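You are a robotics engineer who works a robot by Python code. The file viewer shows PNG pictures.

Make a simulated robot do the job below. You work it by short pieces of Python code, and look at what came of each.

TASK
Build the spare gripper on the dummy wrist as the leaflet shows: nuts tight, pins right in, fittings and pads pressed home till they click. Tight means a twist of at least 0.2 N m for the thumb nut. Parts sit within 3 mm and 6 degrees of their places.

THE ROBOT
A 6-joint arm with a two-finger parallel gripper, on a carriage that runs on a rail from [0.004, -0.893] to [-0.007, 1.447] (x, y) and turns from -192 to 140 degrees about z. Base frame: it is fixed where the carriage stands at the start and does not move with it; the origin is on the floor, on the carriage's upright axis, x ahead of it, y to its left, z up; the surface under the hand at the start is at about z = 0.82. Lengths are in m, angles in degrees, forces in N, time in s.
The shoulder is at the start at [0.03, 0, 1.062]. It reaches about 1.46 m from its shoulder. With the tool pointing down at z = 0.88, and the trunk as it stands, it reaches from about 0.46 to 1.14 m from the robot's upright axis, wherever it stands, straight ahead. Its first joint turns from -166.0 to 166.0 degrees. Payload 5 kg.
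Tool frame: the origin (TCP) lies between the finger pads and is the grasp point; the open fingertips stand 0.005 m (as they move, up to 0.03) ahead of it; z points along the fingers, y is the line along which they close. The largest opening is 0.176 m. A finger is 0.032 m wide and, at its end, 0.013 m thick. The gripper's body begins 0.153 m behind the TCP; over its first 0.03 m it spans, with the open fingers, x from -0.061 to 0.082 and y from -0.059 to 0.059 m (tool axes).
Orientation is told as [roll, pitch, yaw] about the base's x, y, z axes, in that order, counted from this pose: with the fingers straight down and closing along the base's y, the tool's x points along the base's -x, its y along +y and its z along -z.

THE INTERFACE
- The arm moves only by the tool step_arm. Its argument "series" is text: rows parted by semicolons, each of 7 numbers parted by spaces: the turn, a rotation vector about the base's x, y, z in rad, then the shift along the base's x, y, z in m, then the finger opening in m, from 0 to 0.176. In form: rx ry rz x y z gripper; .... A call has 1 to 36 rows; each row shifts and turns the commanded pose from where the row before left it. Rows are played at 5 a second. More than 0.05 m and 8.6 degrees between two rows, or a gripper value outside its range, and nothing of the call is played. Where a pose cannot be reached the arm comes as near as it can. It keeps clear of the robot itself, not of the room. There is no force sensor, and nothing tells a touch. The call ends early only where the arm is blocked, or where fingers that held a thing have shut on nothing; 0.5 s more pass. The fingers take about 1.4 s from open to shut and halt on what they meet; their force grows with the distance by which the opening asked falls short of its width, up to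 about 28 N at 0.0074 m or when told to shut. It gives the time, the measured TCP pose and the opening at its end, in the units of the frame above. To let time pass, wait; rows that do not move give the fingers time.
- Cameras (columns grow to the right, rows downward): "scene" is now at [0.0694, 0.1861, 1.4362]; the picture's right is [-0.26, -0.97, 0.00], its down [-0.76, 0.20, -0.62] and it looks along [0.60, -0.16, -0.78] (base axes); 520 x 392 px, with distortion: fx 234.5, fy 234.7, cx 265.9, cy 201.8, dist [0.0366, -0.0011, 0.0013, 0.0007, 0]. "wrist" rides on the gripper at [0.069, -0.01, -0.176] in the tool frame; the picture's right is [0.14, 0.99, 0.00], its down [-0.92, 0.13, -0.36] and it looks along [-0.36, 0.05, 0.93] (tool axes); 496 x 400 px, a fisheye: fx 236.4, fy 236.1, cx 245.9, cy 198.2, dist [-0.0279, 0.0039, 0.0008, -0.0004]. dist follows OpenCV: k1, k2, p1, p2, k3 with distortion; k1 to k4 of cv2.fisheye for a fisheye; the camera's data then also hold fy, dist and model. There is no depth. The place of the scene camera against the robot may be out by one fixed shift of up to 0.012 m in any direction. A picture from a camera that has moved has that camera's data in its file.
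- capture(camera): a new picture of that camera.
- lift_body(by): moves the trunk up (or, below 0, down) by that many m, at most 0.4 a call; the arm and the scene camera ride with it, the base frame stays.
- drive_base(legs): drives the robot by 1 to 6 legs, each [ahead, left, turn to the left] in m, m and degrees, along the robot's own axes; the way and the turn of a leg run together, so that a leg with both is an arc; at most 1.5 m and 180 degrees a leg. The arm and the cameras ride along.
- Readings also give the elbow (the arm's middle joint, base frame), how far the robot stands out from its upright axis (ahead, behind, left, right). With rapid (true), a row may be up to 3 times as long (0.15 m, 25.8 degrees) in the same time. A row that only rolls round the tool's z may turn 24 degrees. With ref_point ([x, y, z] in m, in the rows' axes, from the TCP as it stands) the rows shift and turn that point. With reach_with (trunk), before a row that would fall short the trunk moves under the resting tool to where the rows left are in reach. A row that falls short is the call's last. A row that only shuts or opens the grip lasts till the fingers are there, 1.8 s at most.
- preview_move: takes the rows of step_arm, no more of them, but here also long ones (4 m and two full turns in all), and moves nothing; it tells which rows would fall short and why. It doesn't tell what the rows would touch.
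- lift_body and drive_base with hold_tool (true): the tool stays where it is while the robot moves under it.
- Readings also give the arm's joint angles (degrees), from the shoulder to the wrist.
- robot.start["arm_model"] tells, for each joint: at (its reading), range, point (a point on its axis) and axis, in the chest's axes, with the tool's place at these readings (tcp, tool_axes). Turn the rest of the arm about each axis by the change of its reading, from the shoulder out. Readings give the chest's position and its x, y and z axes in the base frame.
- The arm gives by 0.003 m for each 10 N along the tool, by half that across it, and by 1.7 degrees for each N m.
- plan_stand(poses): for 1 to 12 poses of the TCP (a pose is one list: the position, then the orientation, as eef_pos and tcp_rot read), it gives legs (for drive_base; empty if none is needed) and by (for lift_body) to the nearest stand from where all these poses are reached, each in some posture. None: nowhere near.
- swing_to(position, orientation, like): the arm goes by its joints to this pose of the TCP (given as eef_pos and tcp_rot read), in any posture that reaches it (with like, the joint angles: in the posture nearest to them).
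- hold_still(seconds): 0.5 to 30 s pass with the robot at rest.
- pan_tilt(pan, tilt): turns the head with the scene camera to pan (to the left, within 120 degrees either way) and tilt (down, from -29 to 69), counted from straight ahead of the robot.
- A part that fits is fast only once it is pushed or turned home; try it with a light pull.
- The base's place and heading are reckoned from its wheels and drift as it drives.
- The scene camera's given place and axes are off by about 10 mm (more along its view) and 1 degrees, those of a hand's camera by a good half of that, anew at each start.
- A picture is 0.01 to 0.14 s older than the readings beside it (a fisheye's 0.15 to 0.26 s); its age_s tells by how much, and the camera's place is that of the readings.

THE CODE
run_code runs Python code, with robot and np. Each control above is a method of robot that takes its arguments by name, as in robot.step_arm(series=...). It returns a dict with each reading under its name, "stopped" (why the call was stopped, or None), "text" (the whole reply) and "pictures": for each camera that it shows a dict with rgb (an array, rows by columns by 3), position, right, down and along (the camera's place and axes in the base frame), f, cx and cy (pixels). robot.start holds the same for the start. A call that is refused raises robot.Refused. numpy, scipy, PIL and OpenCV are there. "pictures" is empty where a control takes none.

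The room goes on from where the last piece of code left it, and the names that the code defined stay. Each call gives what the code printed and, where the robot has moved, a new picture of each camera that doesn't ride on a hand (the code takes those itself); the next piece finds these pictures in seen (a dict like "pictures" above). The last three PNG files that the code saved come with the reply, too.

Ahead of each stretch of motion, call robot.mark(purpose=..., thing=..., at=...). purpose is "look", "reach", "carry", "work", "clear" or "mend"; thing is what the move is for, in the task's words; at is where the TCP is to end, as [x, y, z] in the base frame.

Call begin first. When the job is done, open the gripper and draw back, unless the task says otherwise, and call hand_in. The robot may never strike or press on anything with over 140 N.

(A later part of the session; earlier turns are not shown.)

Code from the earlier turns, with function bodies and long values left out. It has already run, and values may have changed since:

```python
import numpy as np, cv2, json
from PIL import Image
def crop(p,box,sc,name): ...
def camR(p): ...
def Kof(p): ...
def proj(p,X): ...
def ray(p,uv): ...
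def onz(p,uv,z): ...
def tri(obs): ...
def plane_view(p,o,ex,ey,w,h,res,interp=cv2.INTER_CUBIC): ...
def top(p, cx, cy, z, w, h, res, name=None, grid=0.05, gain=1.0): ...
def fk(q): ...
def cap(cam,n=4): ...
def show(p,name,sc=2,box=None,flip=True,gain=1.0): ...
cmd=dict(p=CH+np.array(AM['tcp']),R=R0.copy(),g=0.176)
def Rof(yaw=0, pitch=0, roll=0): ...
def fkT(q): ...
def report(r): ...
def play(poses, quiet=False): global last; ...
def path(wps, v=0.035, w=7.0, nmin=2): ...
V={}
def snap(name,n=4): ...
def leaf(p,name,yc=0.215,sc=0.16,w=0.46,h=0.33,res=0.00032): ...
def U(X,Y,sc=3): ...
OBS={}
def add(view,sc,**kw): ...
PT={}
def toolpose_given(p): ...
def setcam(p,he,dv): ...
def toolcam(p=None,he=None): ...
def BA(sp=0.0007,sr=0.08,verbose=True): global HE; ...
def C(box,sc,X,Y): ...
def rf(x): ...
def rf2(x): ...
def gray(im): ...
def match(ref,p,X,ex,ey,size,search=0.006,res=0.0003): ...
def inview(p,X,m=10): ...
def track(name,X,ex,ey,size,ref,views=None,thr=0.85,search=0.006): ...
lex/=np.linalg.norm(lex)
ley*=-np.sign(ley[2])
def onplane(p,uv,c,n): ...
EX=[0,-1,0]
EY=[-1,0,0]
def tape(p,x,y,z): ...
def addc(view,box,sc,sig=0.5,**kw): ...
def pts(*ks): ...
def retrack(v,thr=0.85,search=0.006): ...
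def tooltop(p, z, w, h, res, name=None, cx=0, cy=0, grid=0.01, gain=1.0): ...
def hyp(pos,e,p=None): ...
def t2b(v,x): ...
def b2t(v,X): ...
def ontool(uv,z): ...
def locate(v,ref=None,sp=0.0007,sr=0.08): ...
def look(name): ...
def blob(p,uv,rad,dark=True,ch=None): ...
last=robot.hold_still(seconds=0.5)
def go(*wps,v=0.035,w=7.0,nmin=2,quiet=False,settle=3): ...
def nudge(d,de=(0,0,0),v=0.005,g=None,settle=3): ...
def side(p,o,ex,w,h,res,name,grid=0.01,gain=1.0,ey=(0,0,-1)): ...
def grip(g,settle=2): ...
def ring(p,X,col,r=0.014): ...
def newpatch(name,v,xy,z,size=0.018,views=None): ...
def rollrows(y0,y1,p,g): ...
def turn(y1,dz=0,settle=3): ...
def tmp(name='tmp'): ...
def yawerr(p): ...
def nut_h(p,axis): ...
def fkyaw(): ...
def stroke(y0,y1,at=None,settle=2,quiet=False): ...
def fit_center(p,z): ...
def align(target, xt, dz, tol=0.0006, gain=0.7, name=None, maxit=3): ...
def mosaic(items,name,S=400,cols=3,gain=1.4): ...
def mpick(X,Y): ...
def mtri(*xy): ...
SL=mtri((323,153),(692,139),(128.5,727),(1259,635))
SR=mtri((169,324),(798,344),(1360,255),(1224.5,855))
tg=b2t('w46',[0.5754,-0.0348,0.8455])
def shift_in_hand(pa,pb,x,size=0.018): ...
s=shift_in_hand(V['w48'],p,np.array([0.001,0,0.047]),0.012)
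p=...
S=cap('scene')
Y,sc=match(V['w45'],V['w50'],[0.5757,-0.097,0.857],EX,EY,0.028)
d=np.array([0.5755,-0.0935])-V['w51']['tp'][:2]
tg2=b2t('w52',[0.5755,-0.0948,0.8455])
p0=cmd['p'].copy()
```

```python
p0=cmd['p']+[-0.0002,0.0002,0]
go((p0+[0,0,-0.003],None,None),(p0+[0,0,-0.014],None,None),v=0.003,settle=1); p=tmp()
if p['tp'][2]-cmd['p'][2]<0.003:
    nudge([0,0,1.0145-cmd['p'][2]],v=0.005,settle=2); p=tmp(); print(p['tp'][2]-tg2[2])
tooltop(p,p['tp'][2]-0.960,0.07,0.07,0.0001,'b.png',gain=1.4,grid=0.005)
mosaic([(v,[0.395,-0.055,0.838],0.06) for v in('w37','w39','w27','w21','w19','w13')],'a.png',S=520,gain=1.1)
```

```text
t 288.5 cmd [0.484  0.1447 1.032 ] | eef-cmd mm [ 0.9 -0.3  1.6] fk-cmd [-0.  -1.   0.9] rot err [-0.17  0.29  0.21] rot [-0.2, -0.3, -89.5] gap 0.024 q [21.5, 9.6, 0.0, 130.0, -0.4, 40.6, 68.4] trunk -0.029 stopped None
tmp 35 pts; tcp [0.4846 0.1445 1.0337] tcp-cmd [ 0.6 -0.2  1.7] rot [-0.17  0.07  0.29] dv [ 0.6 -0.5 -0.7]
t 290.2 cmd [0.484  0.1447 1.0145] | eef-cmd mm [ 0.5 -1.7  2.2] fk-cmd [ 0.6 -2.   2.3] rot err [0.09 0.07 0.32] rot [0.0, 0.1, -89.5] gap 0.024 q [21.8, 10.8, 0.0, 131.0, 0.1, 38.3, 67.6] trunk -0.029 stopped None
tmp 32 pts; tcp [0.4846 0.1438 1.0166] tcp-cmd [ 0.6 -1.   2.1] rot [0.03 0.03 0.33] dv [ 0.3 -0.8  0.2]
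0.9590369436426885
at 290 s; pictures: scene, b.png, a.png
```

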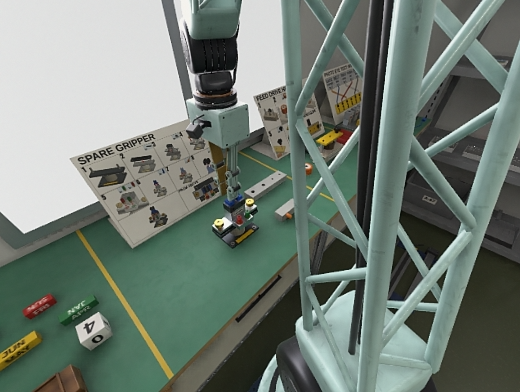

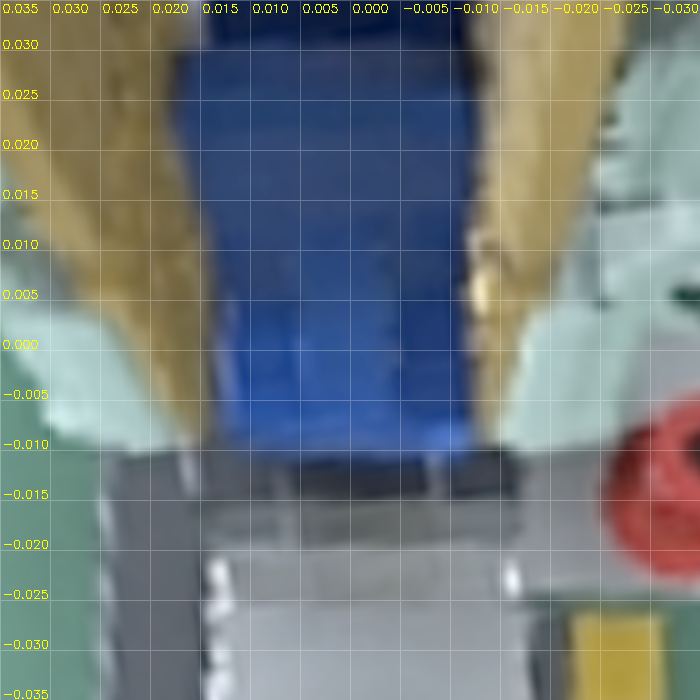

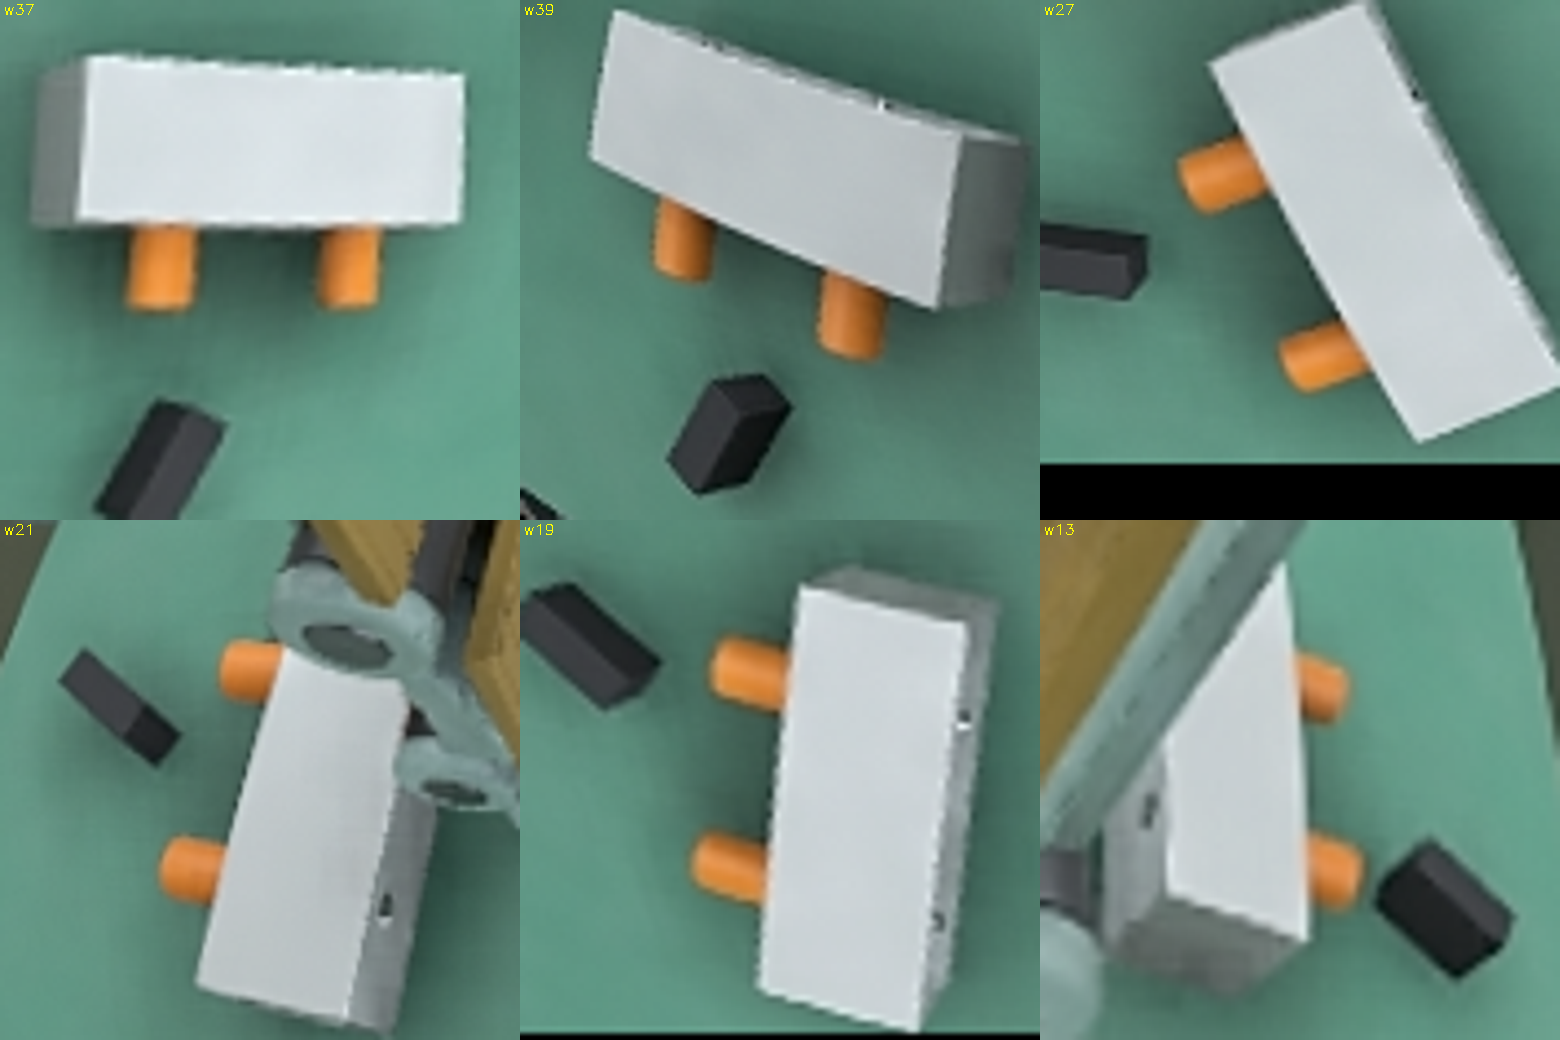

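```python
print('pin ends'); mtri((161,306),(682,272),(1194,186),(232,670),(719,665),(1348,872)); mtri((348,304),(850,348),(1295,367),(172,868),(700,862),(1337,692))
print('block'); mtri((78,222),(590,157),(1208,65),(798,583),(1309,942)); mtri((462,222),(936,310),(1420,443),(195,985),(756,988)); mtri((88,57),(615,8),(967,623),(1167,892))
print('back holes',onplane(V['w45'],U(434,648),np.array([0.4365,0,0]),np.array([1.,0,0])),onplane(V['w45'],U(407,762),np.array([0.4365,0,0]),np.array([1.,0,0])),tri([(V['w45'],U(434,648)),(V['w35'],U(407,1141)),(V['w23'],U(510,798))]),tri([(V['w45'],U(407,762)),(V['w35'],U(545,1185)),(V['w23'],U(432,883))]))
mosaic([(v,[0.347,-0.04,0.83],0.026) for v in('w37','w39','w27','w21','w19','w13')],'a.png',S=500,gain=1.7)
ims=[(255*(plane_view(V[v],PT['lBR']-lex*0.06-ley*0.135,lex,ley,0.11,0.1,0.0002)/255.)**(1/1.7)).astype(np.uint8) for v in('w46','w27','w2')]
Image.fromarray(np.hstack(ims)).save('b.png')
ims=[(255*(plane_view(V[v],PT['lBR']-lex*0.11-ley*0.045,lex,ley,0.12,0.08,0.00015)/255.)**(1/1.5)).astype(np.uint8) for v in('w12','w23')]
Image.fromarray(np.hstack(ims)).save('c.png')
```

```text
pin ends
[ 0.3821 -0.0317  0.8417] [[-0.2, -0.1], [0.0, -0.1], [-0.1, -0.4], [0.1, 0.1], [-0.8, 0.1], [-0.3, -0.3]]
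[ 0.3824 -0.0809  0.8422] [[-0.3, -0.1], [-0.0, -0.3], [0.1, -0.6], [-0.3, 0.2], [-0.7, 0.5], [-0.1, 0.1]]
block
[ 0.3996 -0.0058  0.851 ] [[0.3, 0.0], [-0.1, -0.5], [-0.1, 0.3], [-0.5, 0.0], [-0.4, 0.4]]
[ 0.4006 -0.1057  0.8521] [[-0.0, -0.2], [-0.1, 0.2], [0.2, -0.3], [0.1, 0.3], [-0.5, -0.1]]
[ 0.4349 -0.0057  0.851 ] [[0.1, 0.3], [-0.1, -0.4], [-0.3, -0.0], [-0.2, 0.1]]
back holes [ 0.4365     -0.03039209  0.8443088 ] [ 0.4365     -0.08104433  0.84424571] (array([ 0.43495148, -0.03012133,  0.84196055]), [[0.2, -0.2], [0.1, -0.1], [-0.4, -0.1]]) (array([ 0.4363852 , -0.081117  ,  0.84436084]), [[0.1, -0.0], [-0.1, -0.3], [-0.4, -0.2]])
at 290 s; pictures: a.png, b.png, c.png
```

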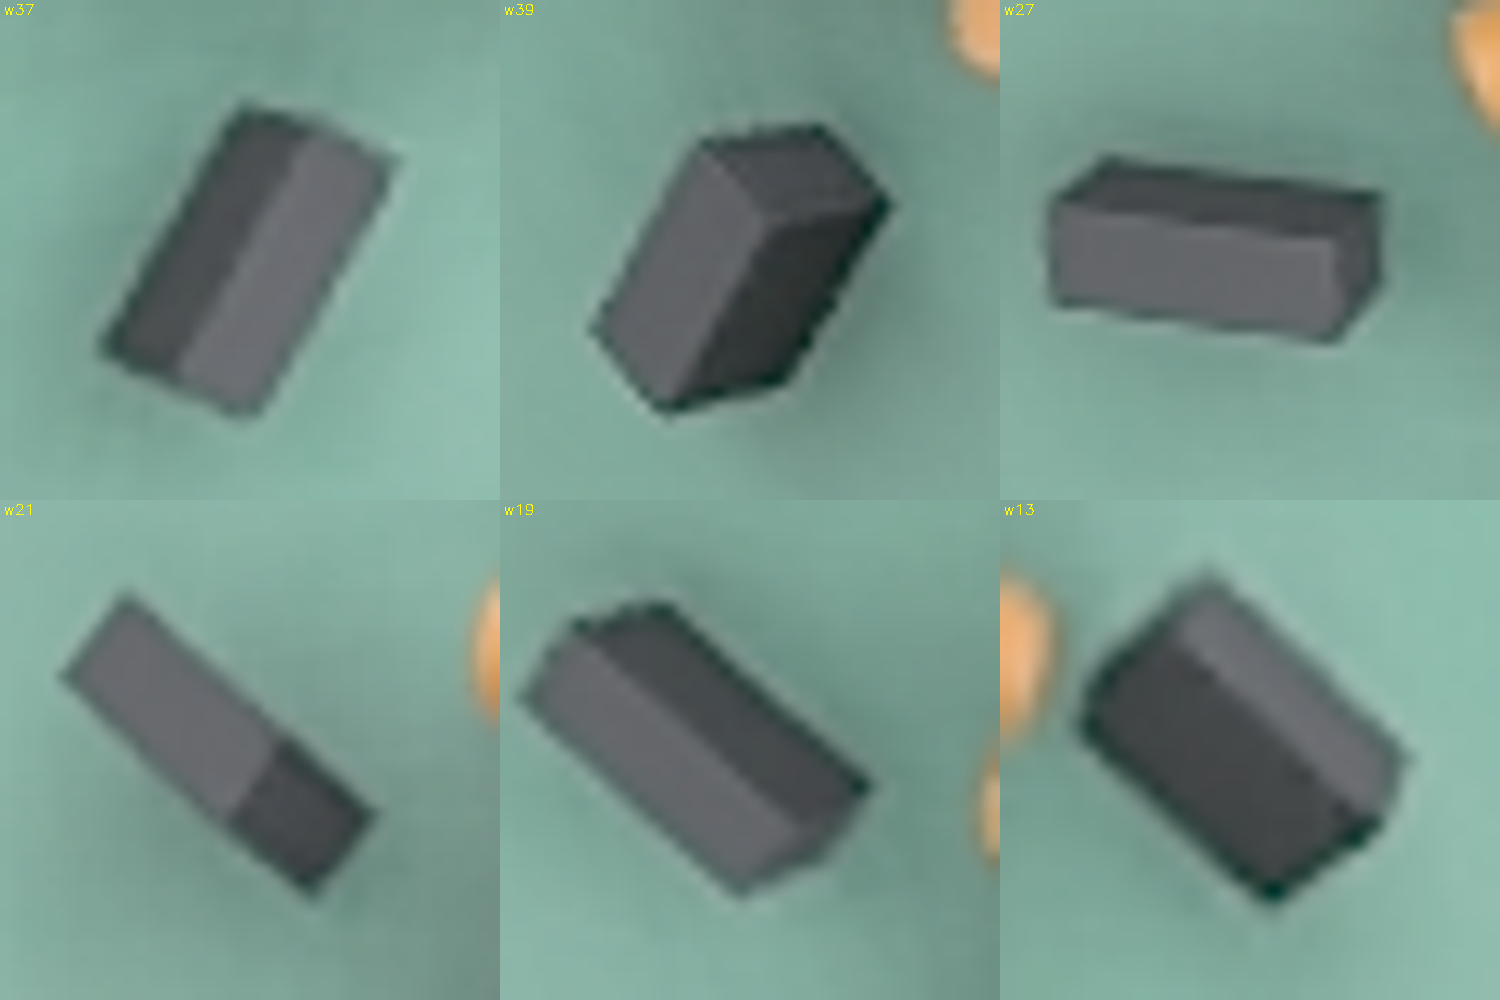

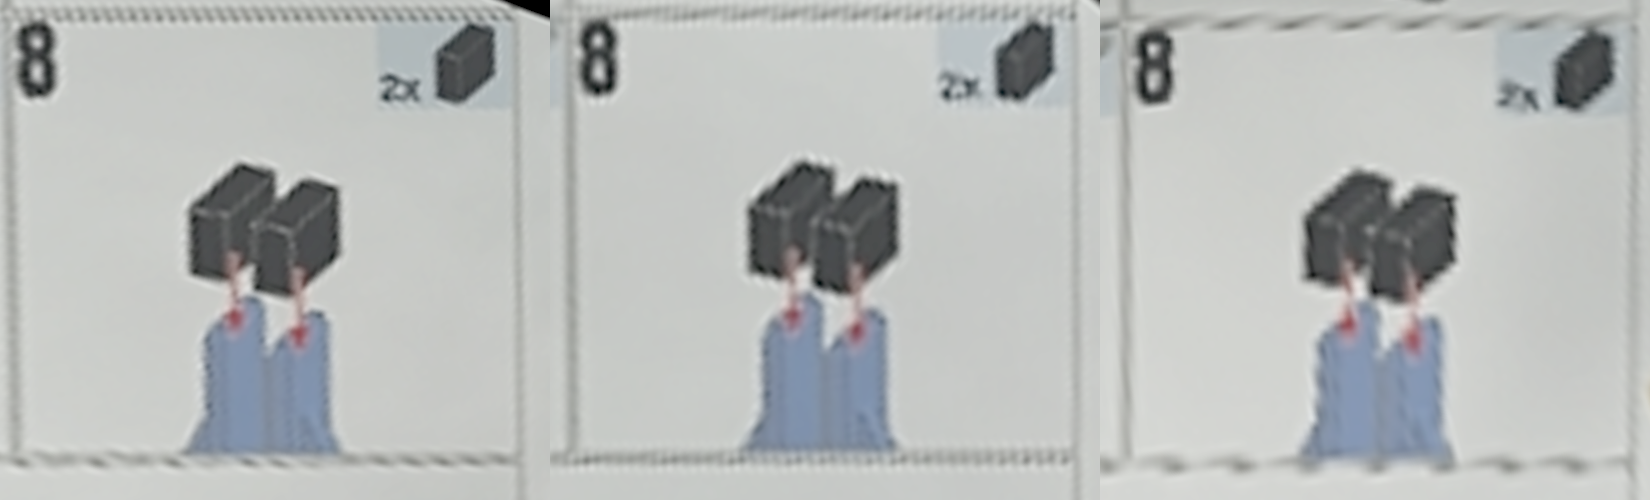

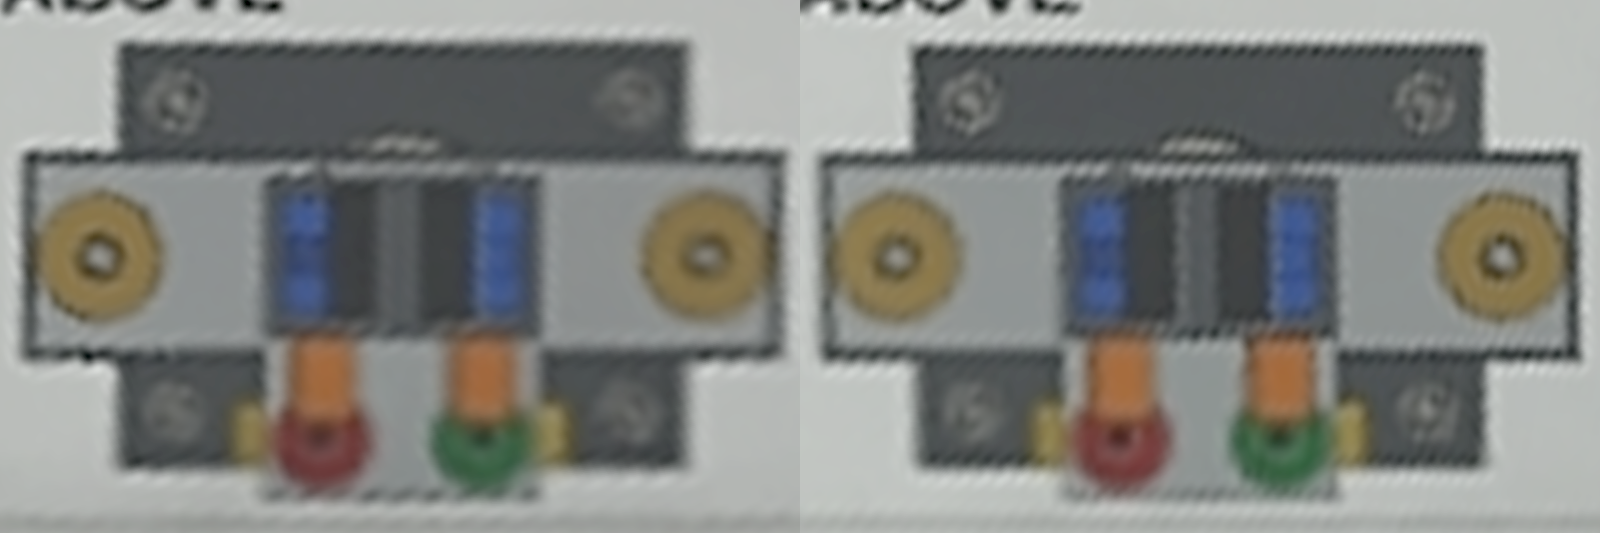

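```python
A=[mtri((318,122),(700,142),(1335,240),(278,738),(797,832),(1172,622)),
mtri((398,160),(768,220),(1335,345),(228,822),(740,900),(1210,568)),
mtri((252,424),(665,418),(1053,305),(58,676),(518,698),(1413,757)),
mtri((172,383),(588,328),(1047,203),(128,592),(570,626),(1380,815))]
mtri((245,100),(822,122),(1383,192),(380,813),(872,785),(1078,722))
PAD1=np.mean(A,0); ax=(A[0]+A[1]-A[2]-A[3])/2; print(PAD1,np.linalg.norm(ax),np.degrees(np.arctan2(ax[1],ax[0])),np.linalg.norm(A[0]+A[3]-A[1]-A[2])/2)
mosaic([(v,[0.442,-0.185,0.83],0.026) for v in('w37','w39','w29','w21','w45','w10')],'a.png',S=500,gain=1.7)
top(V['w38'],0.385,-0.055,0.8425,0.12,0.12,0.00012,'b.png',0.01,1.3)
```

```text
[ 0.3599 -0.0429  0.8402] [[-0.5, 0.2], [-0.2, 0.0], [-0.5, -0.7], [-0.8, 0.1], [-0.1, 0.5], [-0.8, -0.4]]
[ 0.3553 -0.052   0.8402] [[-0.1, -0.2], [-0.3, -0.3], [-0.5, 0.4], [0.6, 0.2], [-0.5, 0.4], [-0.2, 0.3]]
[ 0.3286 -0.0398  0.8398] [[-0.2, -0.1], [-0.2, -0.3], [0.1, 0.2], [-0.3, 0.0], [-0.4, 0.2], [-0.2, 0.3]]
[ 0.334  -0.0301  0.8406] [[-0.3, 0.4], [-0.3, -0.3], [-0.4, -0.3], [-0.0, 0.2], [-0.4, 0.2], [-0.6, -0.4]]
[ 0.36   -0.0425  0.8207] [[0.2, -0.4], [0.1, 0.0], [-0.1, -0.2], [0.2, 0.1], [-0.6, -0.1], [-0.0, 0.1]]
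[ 0.34445576 -0.04121507  0.84020467] 0.029166918166229426 -25.397224097329815 0.01067068538444272
at 290 s; pictures: a.png, b.png
```

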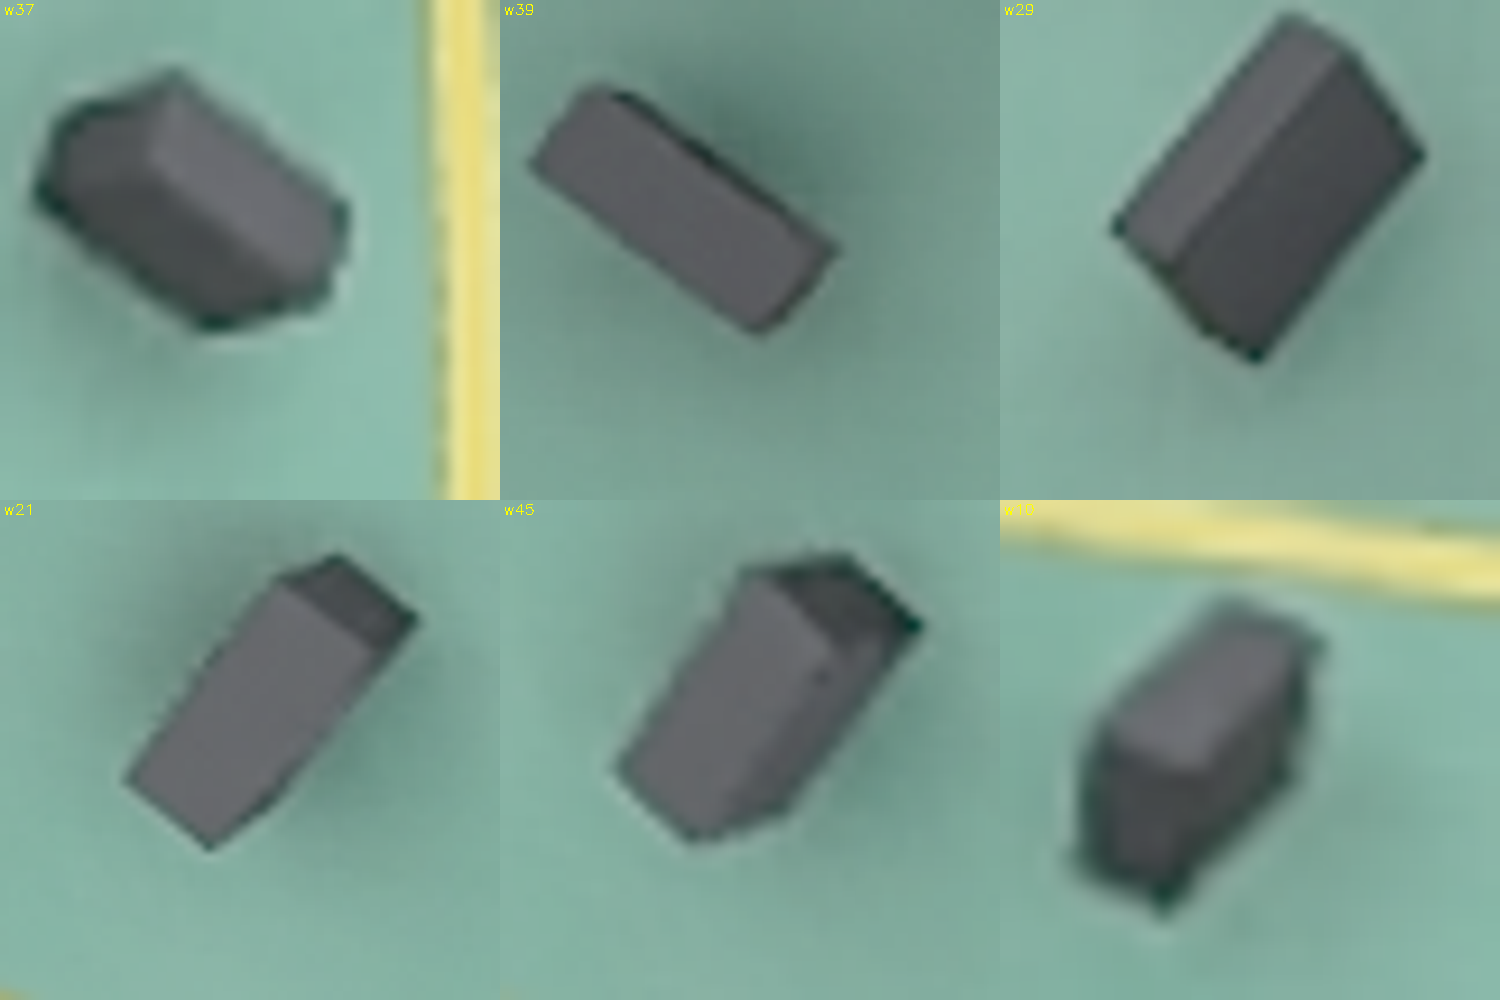

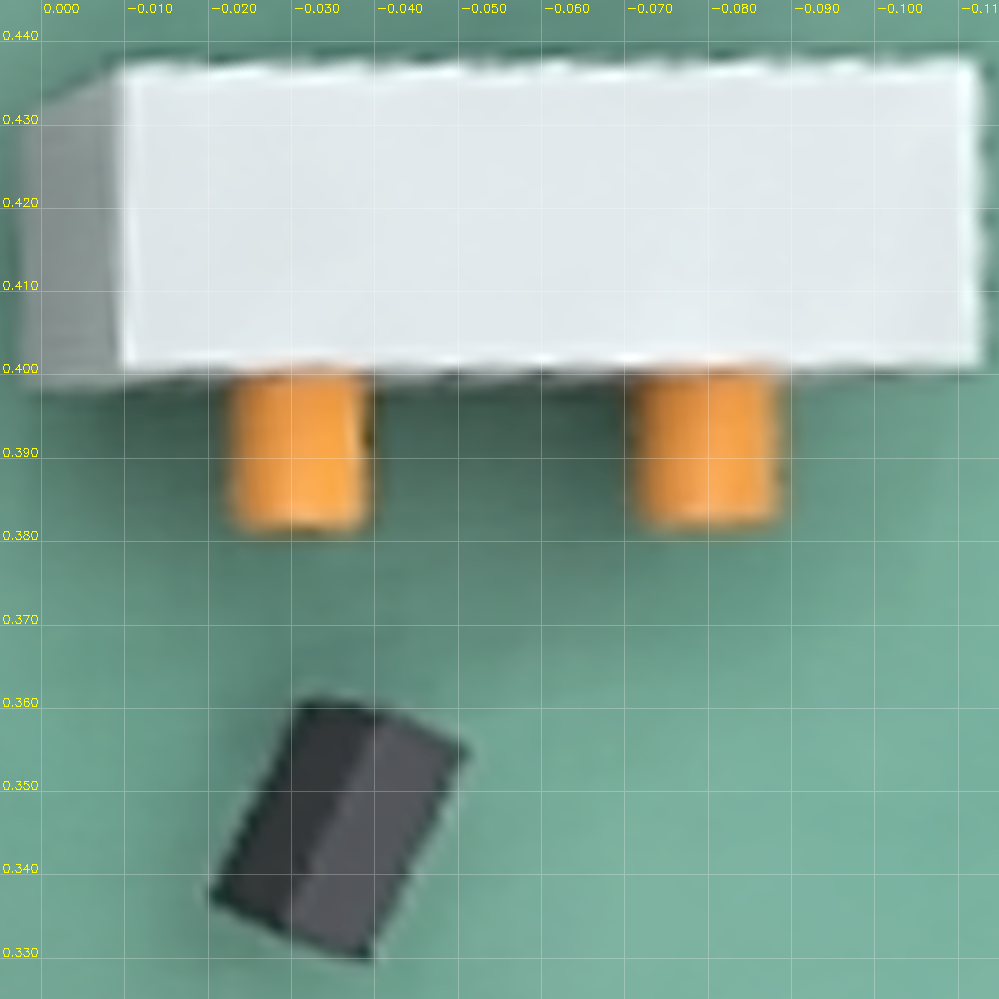

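```python
B=[mtri((178,68),(595,80),(1345,48),(372,652),(835,650),(1108,730)),
mtri((352,205),(828,248),(1168,272),(208,853),(695,845),(1228,592)),
mtri((305,292),(758,340),(1108,228),(120,782),(610,770),(1325,640)),
mtri((142,158),(524,163),(1290,8),(278,580),(752,570),(1198,775))]
PAD2=np.mean(B,0); ax=(B[0]+B[3]-B[1]-B[2])/2; print(PAD2,np.linalg.norm(ax),np.degrees(np.arctan2(ax[1],ax[0])))
robot.mark(purpose='clear',thing='second blue finger',at=[0.482,0.146,1.058])
grip(0.036,0)
robot.mark(purpose='reach',thing='pad that blocks the left pin',at=[0.3445,-0.0412,0.857])
go(([0.483,0.146,1.058],-88,0.036),([0.44,0.10,1.065],-65,0.03),([0.355,-0.025,0.96],-30,None),([0.3445,-0.0412,0.882],-25.4,None),v=0.04,settle=2)
look('w54'); print(b2t('w54',PAD1))
show(V['w54'],'a.png',3); tooltop(V['w54'],V['w54']['tp'][2]-0.8402,0.07,0.07,0.0001,'b.png',gain=1.4,grid=0.005)
```

```text
[ 0.4561 -0.1692  0.84  ] [[-0.1, -0.4], [0.3, -0.5], [-0.3, -0.2], [0.7, 0.2], [-0.1, 0.2], [0.7, 0.3]]
[ 0.4434 -0.1951  0.8401] [[-0.3, -0.2], [0.5, -0.2], [-0.1, -0.0], [-0.3, 0.3], [-0.1, -0.4], [0.1, -0.1]]
[ 0.4335 -0.1896  0.84  ] [[-1.0, -0.9], [0.3, 0.6], [-0.3, -0.2], [-0.5, 0.9], [-0.5, 0.2], [0.1, 0.0]]
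[ 0.4467 -0.1636  0.8403] [[-0.3, -0.6], [-0.0, 0.0], [-0.0, -0.2], [-0.1, 0.6], [-0.3, 0.4], [0.4, 0.3]]
[ 0.44493871 -0.17935254  0.84008804] 0.028998015906997566 63.51651437811112
t 291.0 cmd [0.484  0.1447 1.0145] | eef-cmd mm [ 0.4 -2.1 -1.1] fk-cmd [ 1.2 -3.2  0.6] rot err [0.09 0.07 0.32] rot [0.0, 0.1, -89.5] gap 0.0362 q [21.9, 11.0, 0.0, 131.0, 0.1, 38.1, 67.5] trunk -0.029 stopped None
t 294.3 cmd [ 0.3445 -0.0412  0.882 ] | eef-cmd mm [-1.2 -0.9  0.6] fk-cmd [-1.8 -1.5  1.1] rot err [ 0.23 -0.11  0.04] rot [0.2, -0.1, -25.3] gap 0.0302 q [49.6, 22.3, 0.0, 138.6, 0.7, 19.2, -24.9] trunk -0.029 stopped None
w54 5 pts; tcp [ 0.3441 -0.0419  0.8836] tcp-cmd [-0.4 -0.7  1.6] rot [ 0.36 -0.15  0.12] dv [ 0.6 -0.4 -0.3]
[-3.94366938e-05  4.78801464e-04  4.33842309e-02]
at 294 s; pictures: scene, a.png, b.png
```

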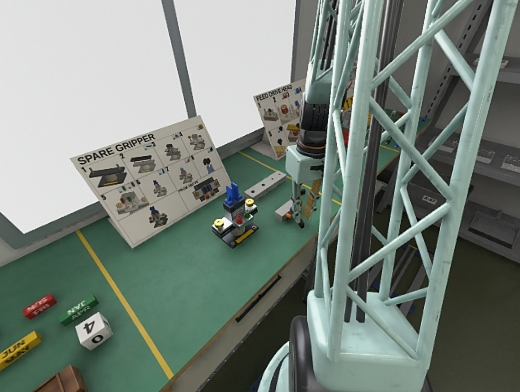

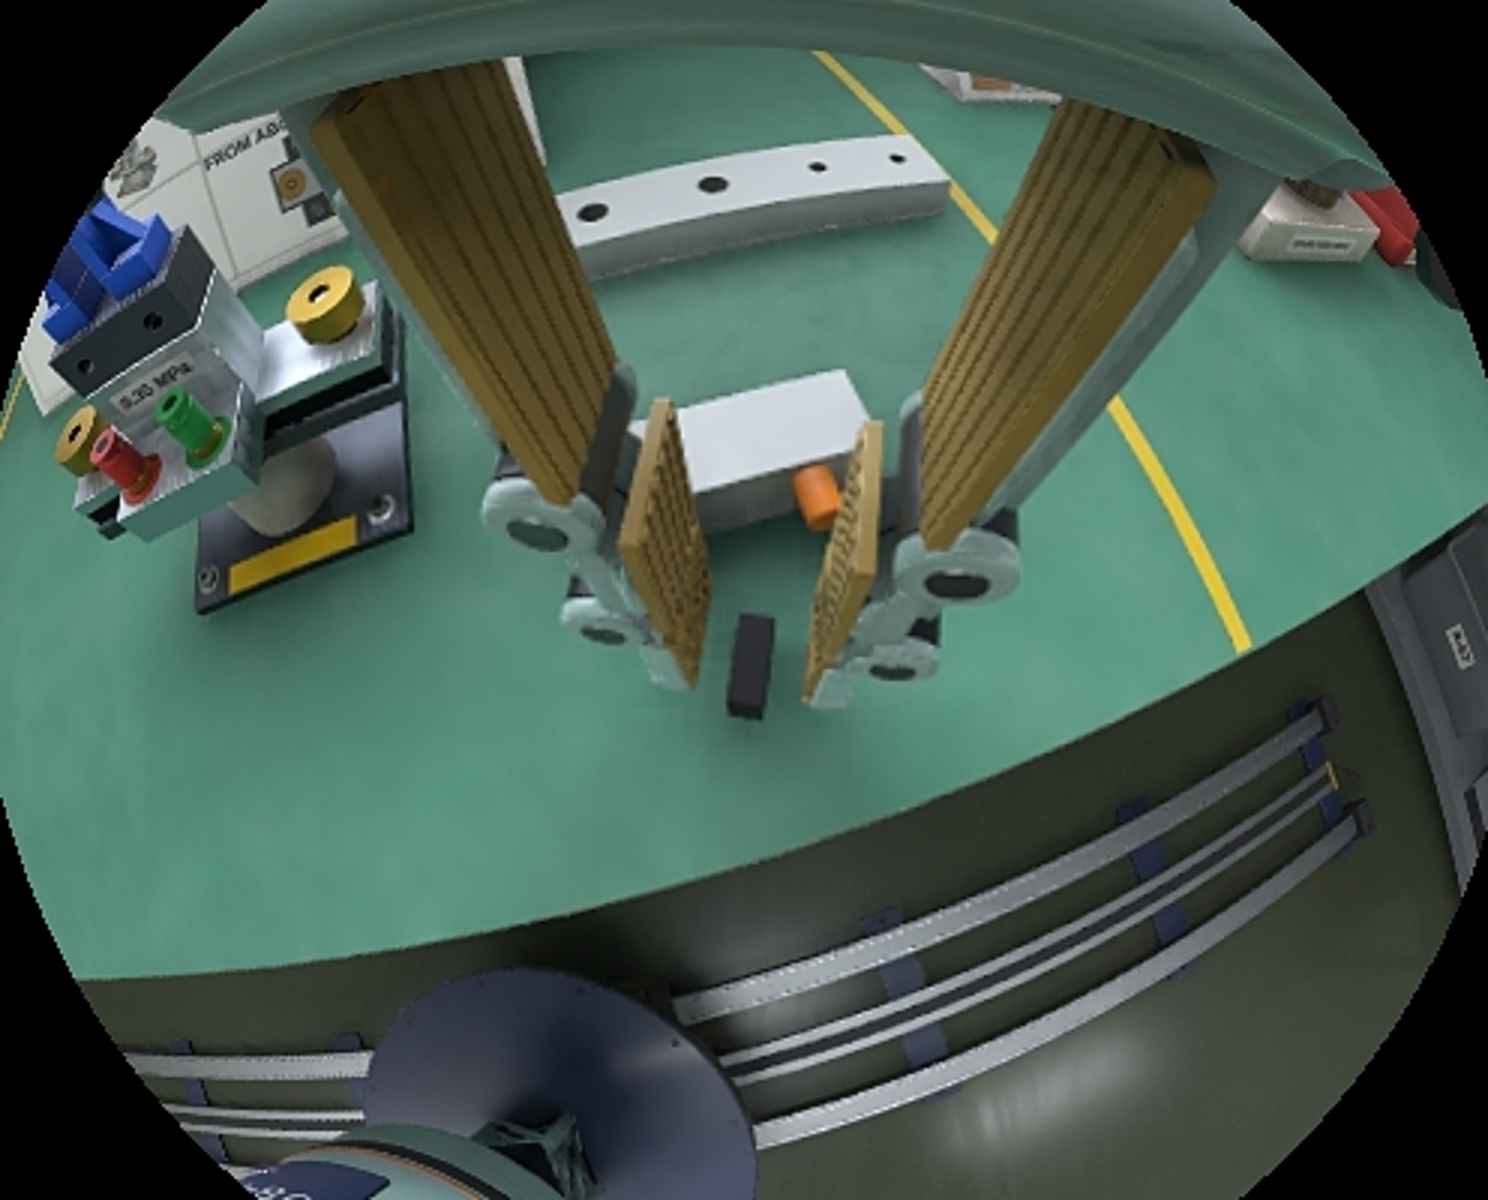

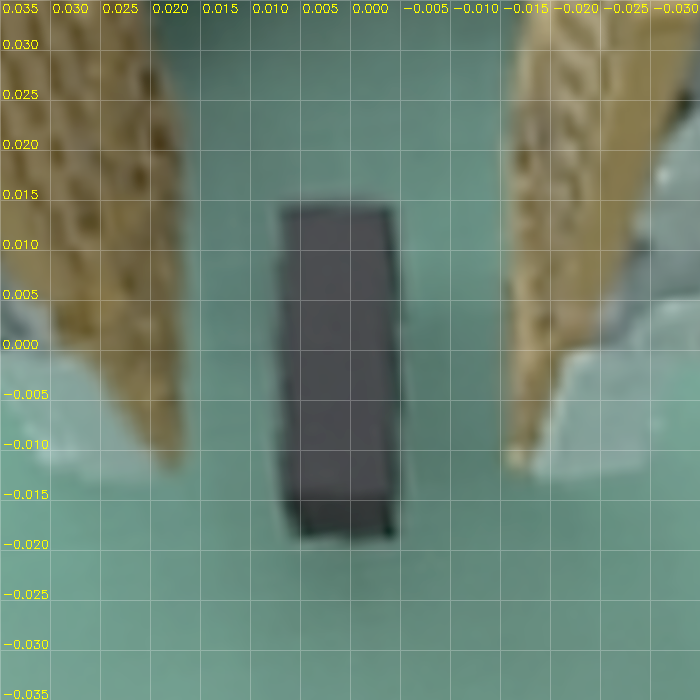

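```python
add('w54',3,rh3=(818,167),rh4=(897,158),scNR=(381,511),scNL=(208,579),lBL=(44,416)); BA(verbose=1)
nudge([0.0004,0.0007,-0.026],v=0.012,g=0.022,settle=0)
grip(0.0,0); assert 0.008<last['finger_gap']<0.013
robot.mark(purpose='carry',thing='pad that blocks the left pin',at=[0.385,0.032,0.856])
go(([0.346,-0.036,0.877],-24,None),([0.365,0.012,0.884],-8,None),([0.385,0.032,0.868],0,None),([0.385,0.032,0.8555],0,None),v=0.018,settle=0)
robot.mark(purpose='clear',thing='pad',at=[0.385,0.03,0.88])
grip(0.024,0)
robot.mark(purpose='reach',thing='left pin',at=[0.379,-0.031,0.862])
go(([0.385,0.031,0.882],None,0.026),([0.382,0.0,0.895],None,None),([0.379,-0.031,0.886],0.4,None),v=0.02,settle=2)
look('w55')
show(V['w55'],'a.png',3); top(V['w55'],0.385,-0.025,0.8422,0.16,0.07,0.00011,'b.png',0.005,1.3)
side(V['w55'],[0.4672,0.13,0.945],[0,-1,0],0.08,0.07,0.00008,'c.png',0.005,1.5)
```

```text
HE mm [-5.7   2.37  9.23] deg [-0.34 -0.11  0.27] sd [0.26 0.2  1.1 ] [0.05 0.06 0.06]
w54 10 med px 0.13 dv [ 0.5 -0.4 -0.2] [ 0.19 -0.04  0.04] tcp-cmd [-0.4 -0.6  1.6] [ 0.35 -0.14  0.11]
t 295.5 cmd [ 0.3449 -0.0405  0.856 ] | eef-cmd mm [ 0.7  0.4 -0.6] fk-cmd [-0.  -1.5 -0.3] rot err [ 0.1  -0.12  0.02] rot [0.2, 0.0, -25.3] gap 0.022 q [49.3, 25.2, 0.0, 139.5, 0.6, 15.3, -24.5] trunk -0.029 stopped None
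t 296.2 cmd [ 0.3449 -0.0405  0.856 ] | eef-cmd mm [ 0.5  0.5 -0.4] fk-cmd [-0.2 -1.6 -0.3] rot err [ 0.09 -0.1   0.12] rot [0.2, 0.0, -25.3] gap 0.0119 q [49.3, 25.2, 0.0, 139.5, 0.5, 15.3, -24.5] trunk -0.029 stopped None
t 298.4 cmd [0.385  0.032  0.8555] | eef-cmd mm [ 0.6 -0.9  1.4] fk-cmd [ 0.4 -1.8  0.4] rot err [-0.08 -0.06  0.  ] rot [-0.1, -0.1, 0.0] gap 0.0119 q [39.5, 24.3, 0.0, 142.1, -0.1, 13.5, -39.4] trunk -0.029 stopped None
t 299.2 cmd [0.385  0.032  0.8555] | eef-cmd mm [ 0.6 -0.8  1.6] fk-cmd [ 0.8 -1.3  0.4] rot err [-0.1  -0.05 -0.  ] rot [-0.1, -0.2, 0.0] gap 0.0238 q [39.4, 24.3, 0.0, 142.1, -0.2, 13.5, -39.2] trunk -0.029 stopped None
t 301.3 cmd [ 0.379 -0.031  0.886] | eef-cmd mm [ 1.6 -1.4  0.3] fk-cmd [ 1.2 -2.4  1. ] rot err [0.08 0.07 0.1 ] rot [0.1, 0.2, 0.6] gap 0.0265 q [45.5, 22.8, 0.0, 136.3, 0.0, 21.0, -46.0] trunk -0.029 stopped None
w55 5 pts; tcp [ 0.3791 -0.032   0.8881] tcp-cmd [ 0.1 -1.   2.1] rot [0.12 0.15 0.01] dv [-0.3 -0.1 -0.1]
at 301 s; pictures: scene, a.png, b.png, c.png
```

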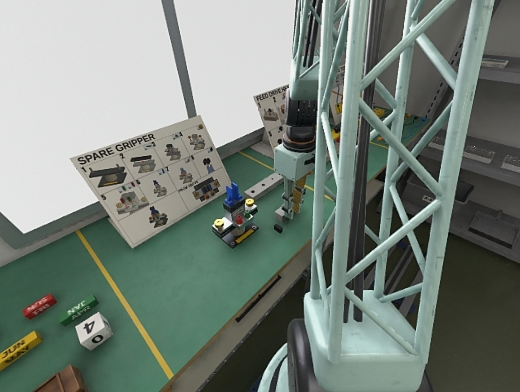

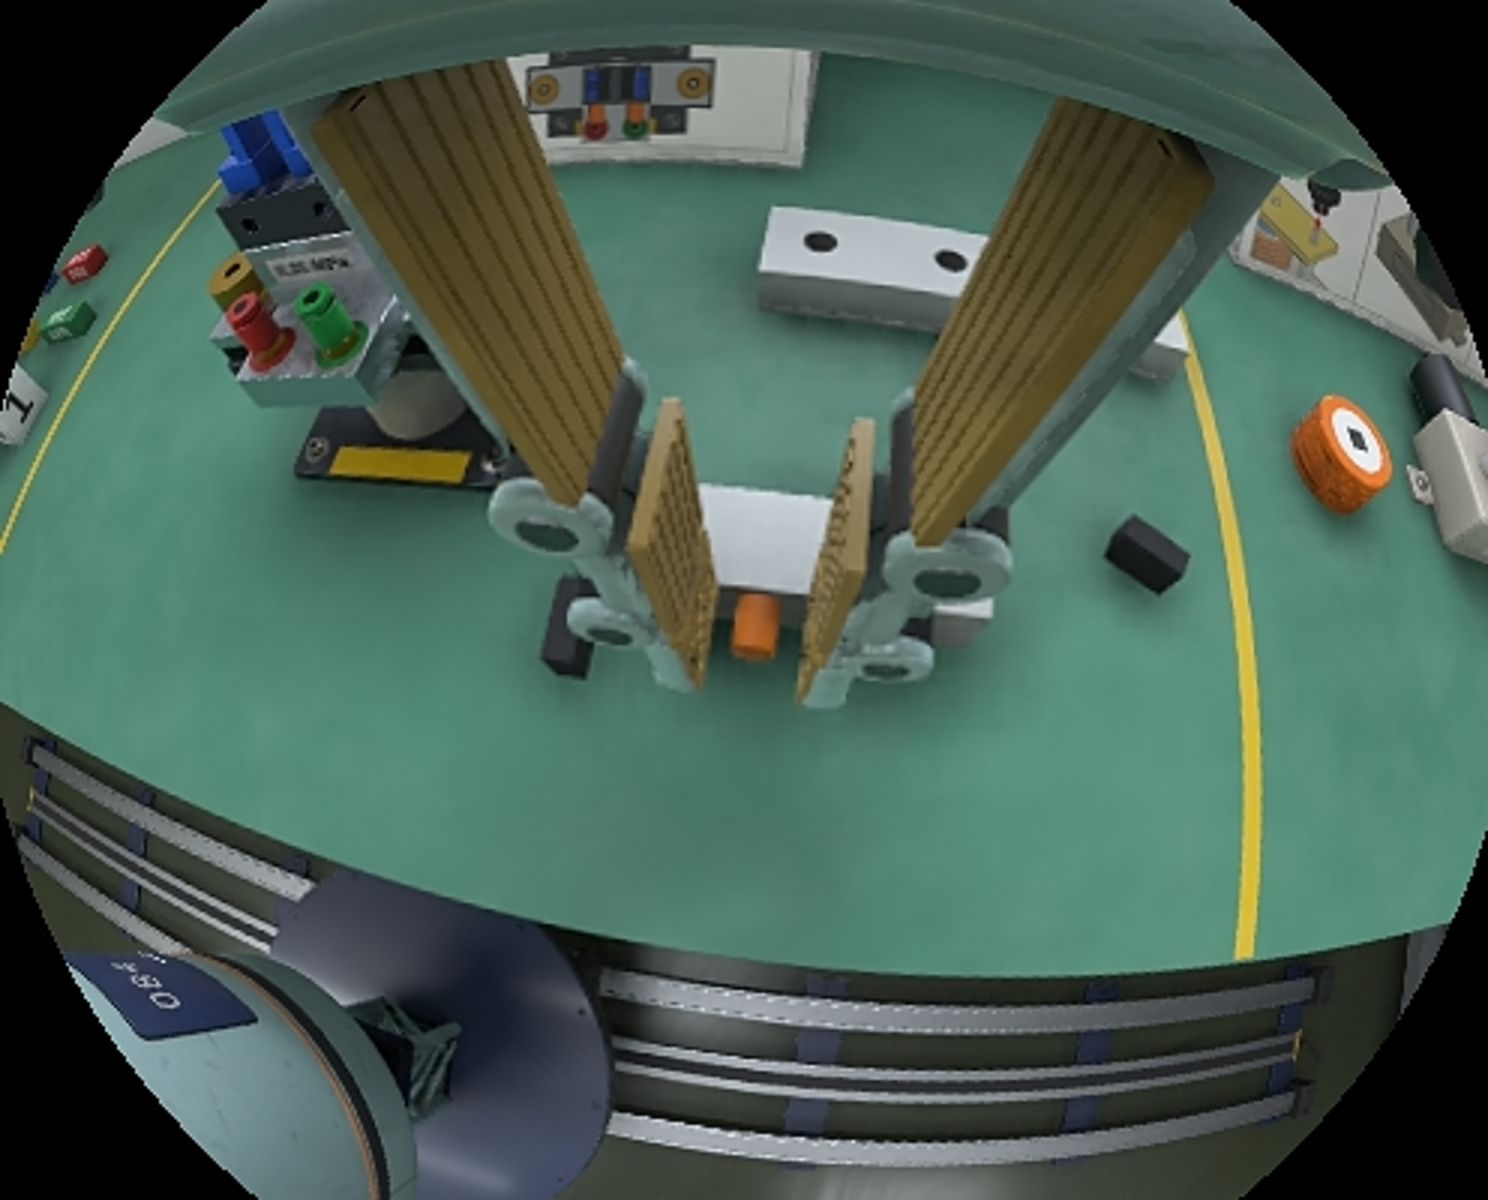

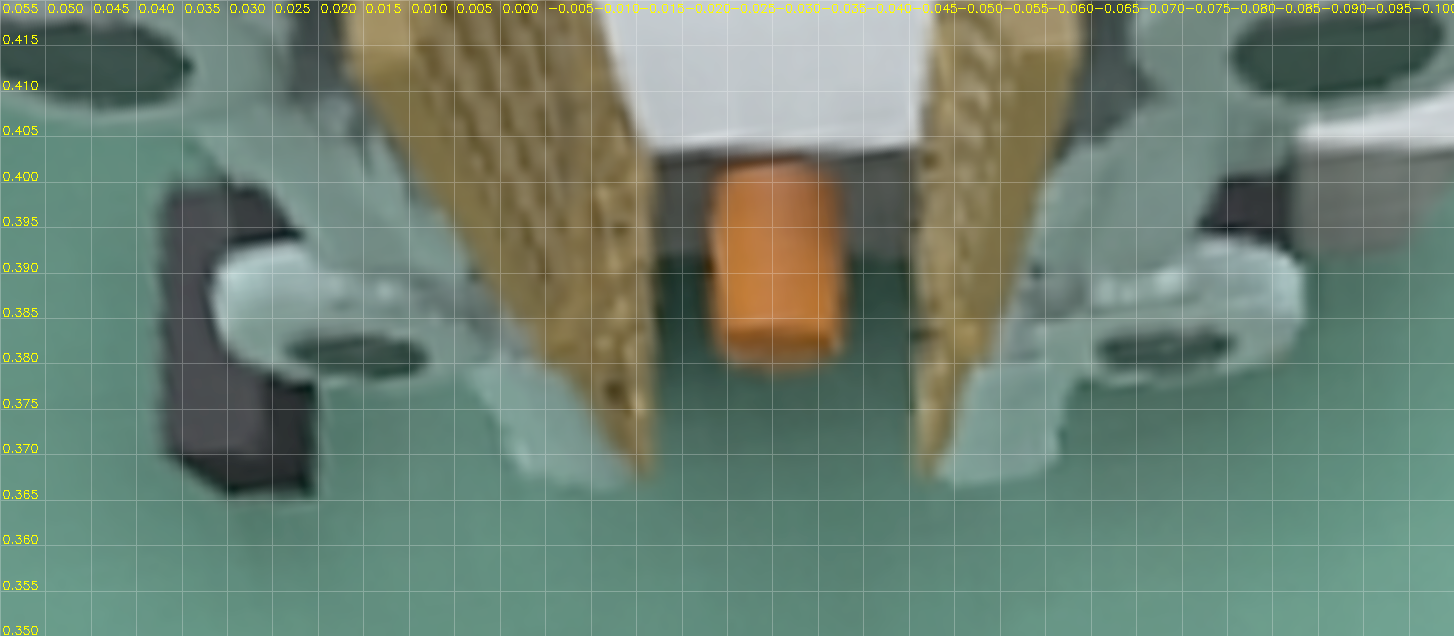

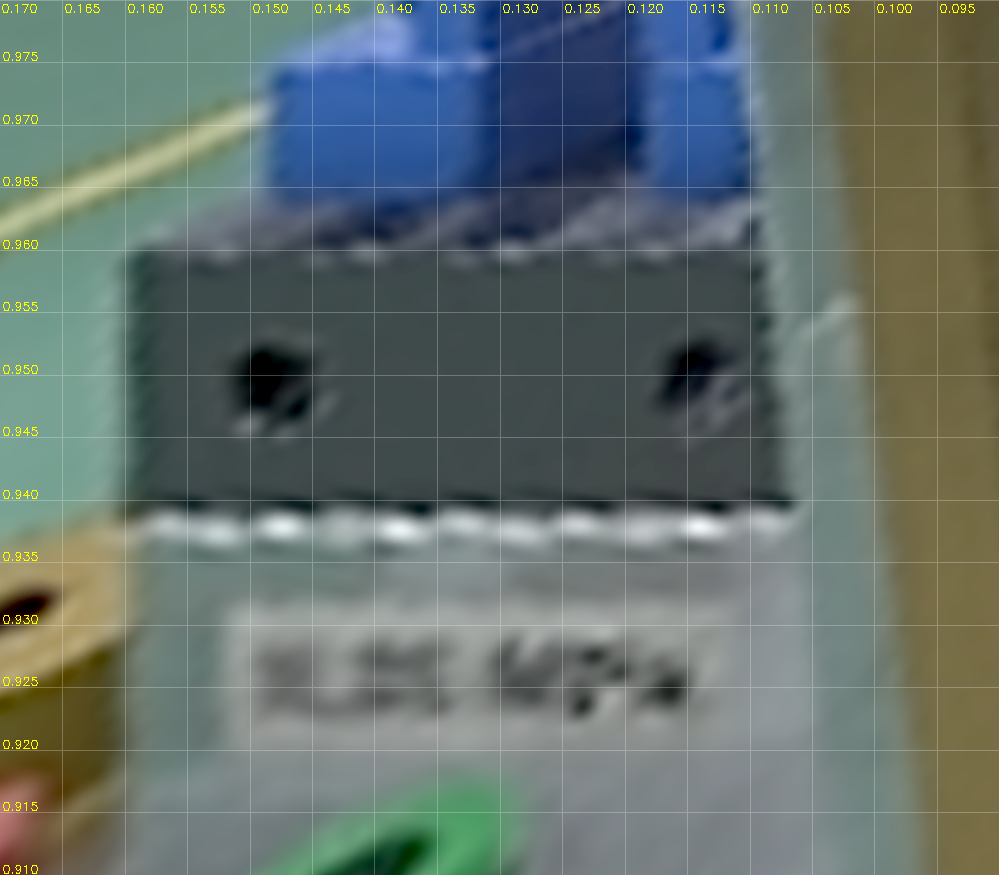

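```python
def addblob(v,k,xy,rad,sig=0.25):
    u,_=blob(V[v],U(*xy),rad); OBS.setdefault(k,{})[v]=(u,sig)
add('w55',3,scNL=(317,448),lBR=(802,167),rkFL=(771,207),rkNL=(757,271),pbNR=(992,615),yNL=(328,474),yNR=(464,483),rh1=(821,241),rh2=(951,260))
add('w54',3,rh1=(593,212),rh2=(713,184),yNL=(230,595),yNR=(357,543))
for v,xy in(('w47',(776,774)),('w48',(890,1039))): addblob(v,'rh1',xy,10)
add('w53',3,rh2=(670,371),rh3=(685,314),rh4=(697,274),lBL=(387,1099),scNL=(809,821)); add('w47',3,rh3=(740,1038),rh4=(726,1131),rkNL=(724,712),rkFL=(841,723),pbNL=(411,649),pbNR=(366,856),lBR=(988,766),scFL=(717,380))
add('w48',3,rkNL=(846,992),rkFL=(943,997),pbNL=(559,943),pbNR=(539,1112),lBR=(1050,1006),scFR=(811,819))
BA(verbose=2); pts('rh1','rh2','pbNL','pbNR','rkNL','rkFL','yNL','yNR','scNL','scNR','gp2','rp2')
Image.fromarray(np.vstack([np.hstack([side(V[v],[0.4672,0.13,0.95],[0,-1,0],0.07,0.036,0.0001,None,0.005,1.6) for v in vs]) for vs in(('w54','w55'),('w37','w41'))])).save('a.png')
Image.fromarray(np.vstack([side(V[v],[0.4355,-0.056,0.838],[0,-1,0],0.12,0.04,0.0001,None,0.005,1.0) for v in('w45','w35','w23')])).save('b.png')
Image.fromarray(np.hstack([side(V[v],[0.3822,y,0.843],[0,-1,0],0.04,0.04,0.0001,None,0.005,1.0) for v,y in(('w54',-0.081),('w55',-0.031))])).save('c.png')
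```

```text
HE mm [-5.7   2.37  9.23] deg [-0.34 -0.11  0.28] sd [0.26 0.2  1.1 ] [0.05 0.06 0.06]
w54 14 med px 0.13 dv [ 0.5 -0.4 -0.2] [ 0.2  -0.03  0.05] tcp-cmd [-0.4 -0.7  1.7] [ 0.36 -0.13  0.13]
w55 14 med px 0.26 dv [-0.2 -0.2 -0.2] [ 0.01 -0.01 -0.04] tcp-cmd [ 0.2 -1.2  2. ] [0.11 0.13 0.03]
rh1 [ 0.5753 -0.0349  0.8456] 4 max px 0.30
rh2 [ 0.5755 -0.0948  0.8457] 3 max px 0.40
pbNL [ 0.4    -0.006   0.8506] 8 max px 1.18
pbNR [ 0.4011 -0.1057  0.8516] 11 max px 0.71
rkNL [ 0.5499 -0.0095  0.8447] 4 max px 1.08
rkFL [ 0.6003 -0.0097  0.8451] 8 max px 1.09
yNL [0.4395 0.165  0.8276] 6 max px 0.67
yNR [0.4399 0.0942 0.8276] 6 max px 0.53
scNL [0.4512 0.1781 0.829 ] 8 max px 0.68
scNR [0.451  0.082  0.8283] 6 max px 0.60
gp2 [0.4449 0.1127 0.9081] 4 max px 0.35
rp2 [0.4444 0.1468 0.9084] 5 max px 0.45
at 301 s; pictures: a.png, b.png, c.png
```

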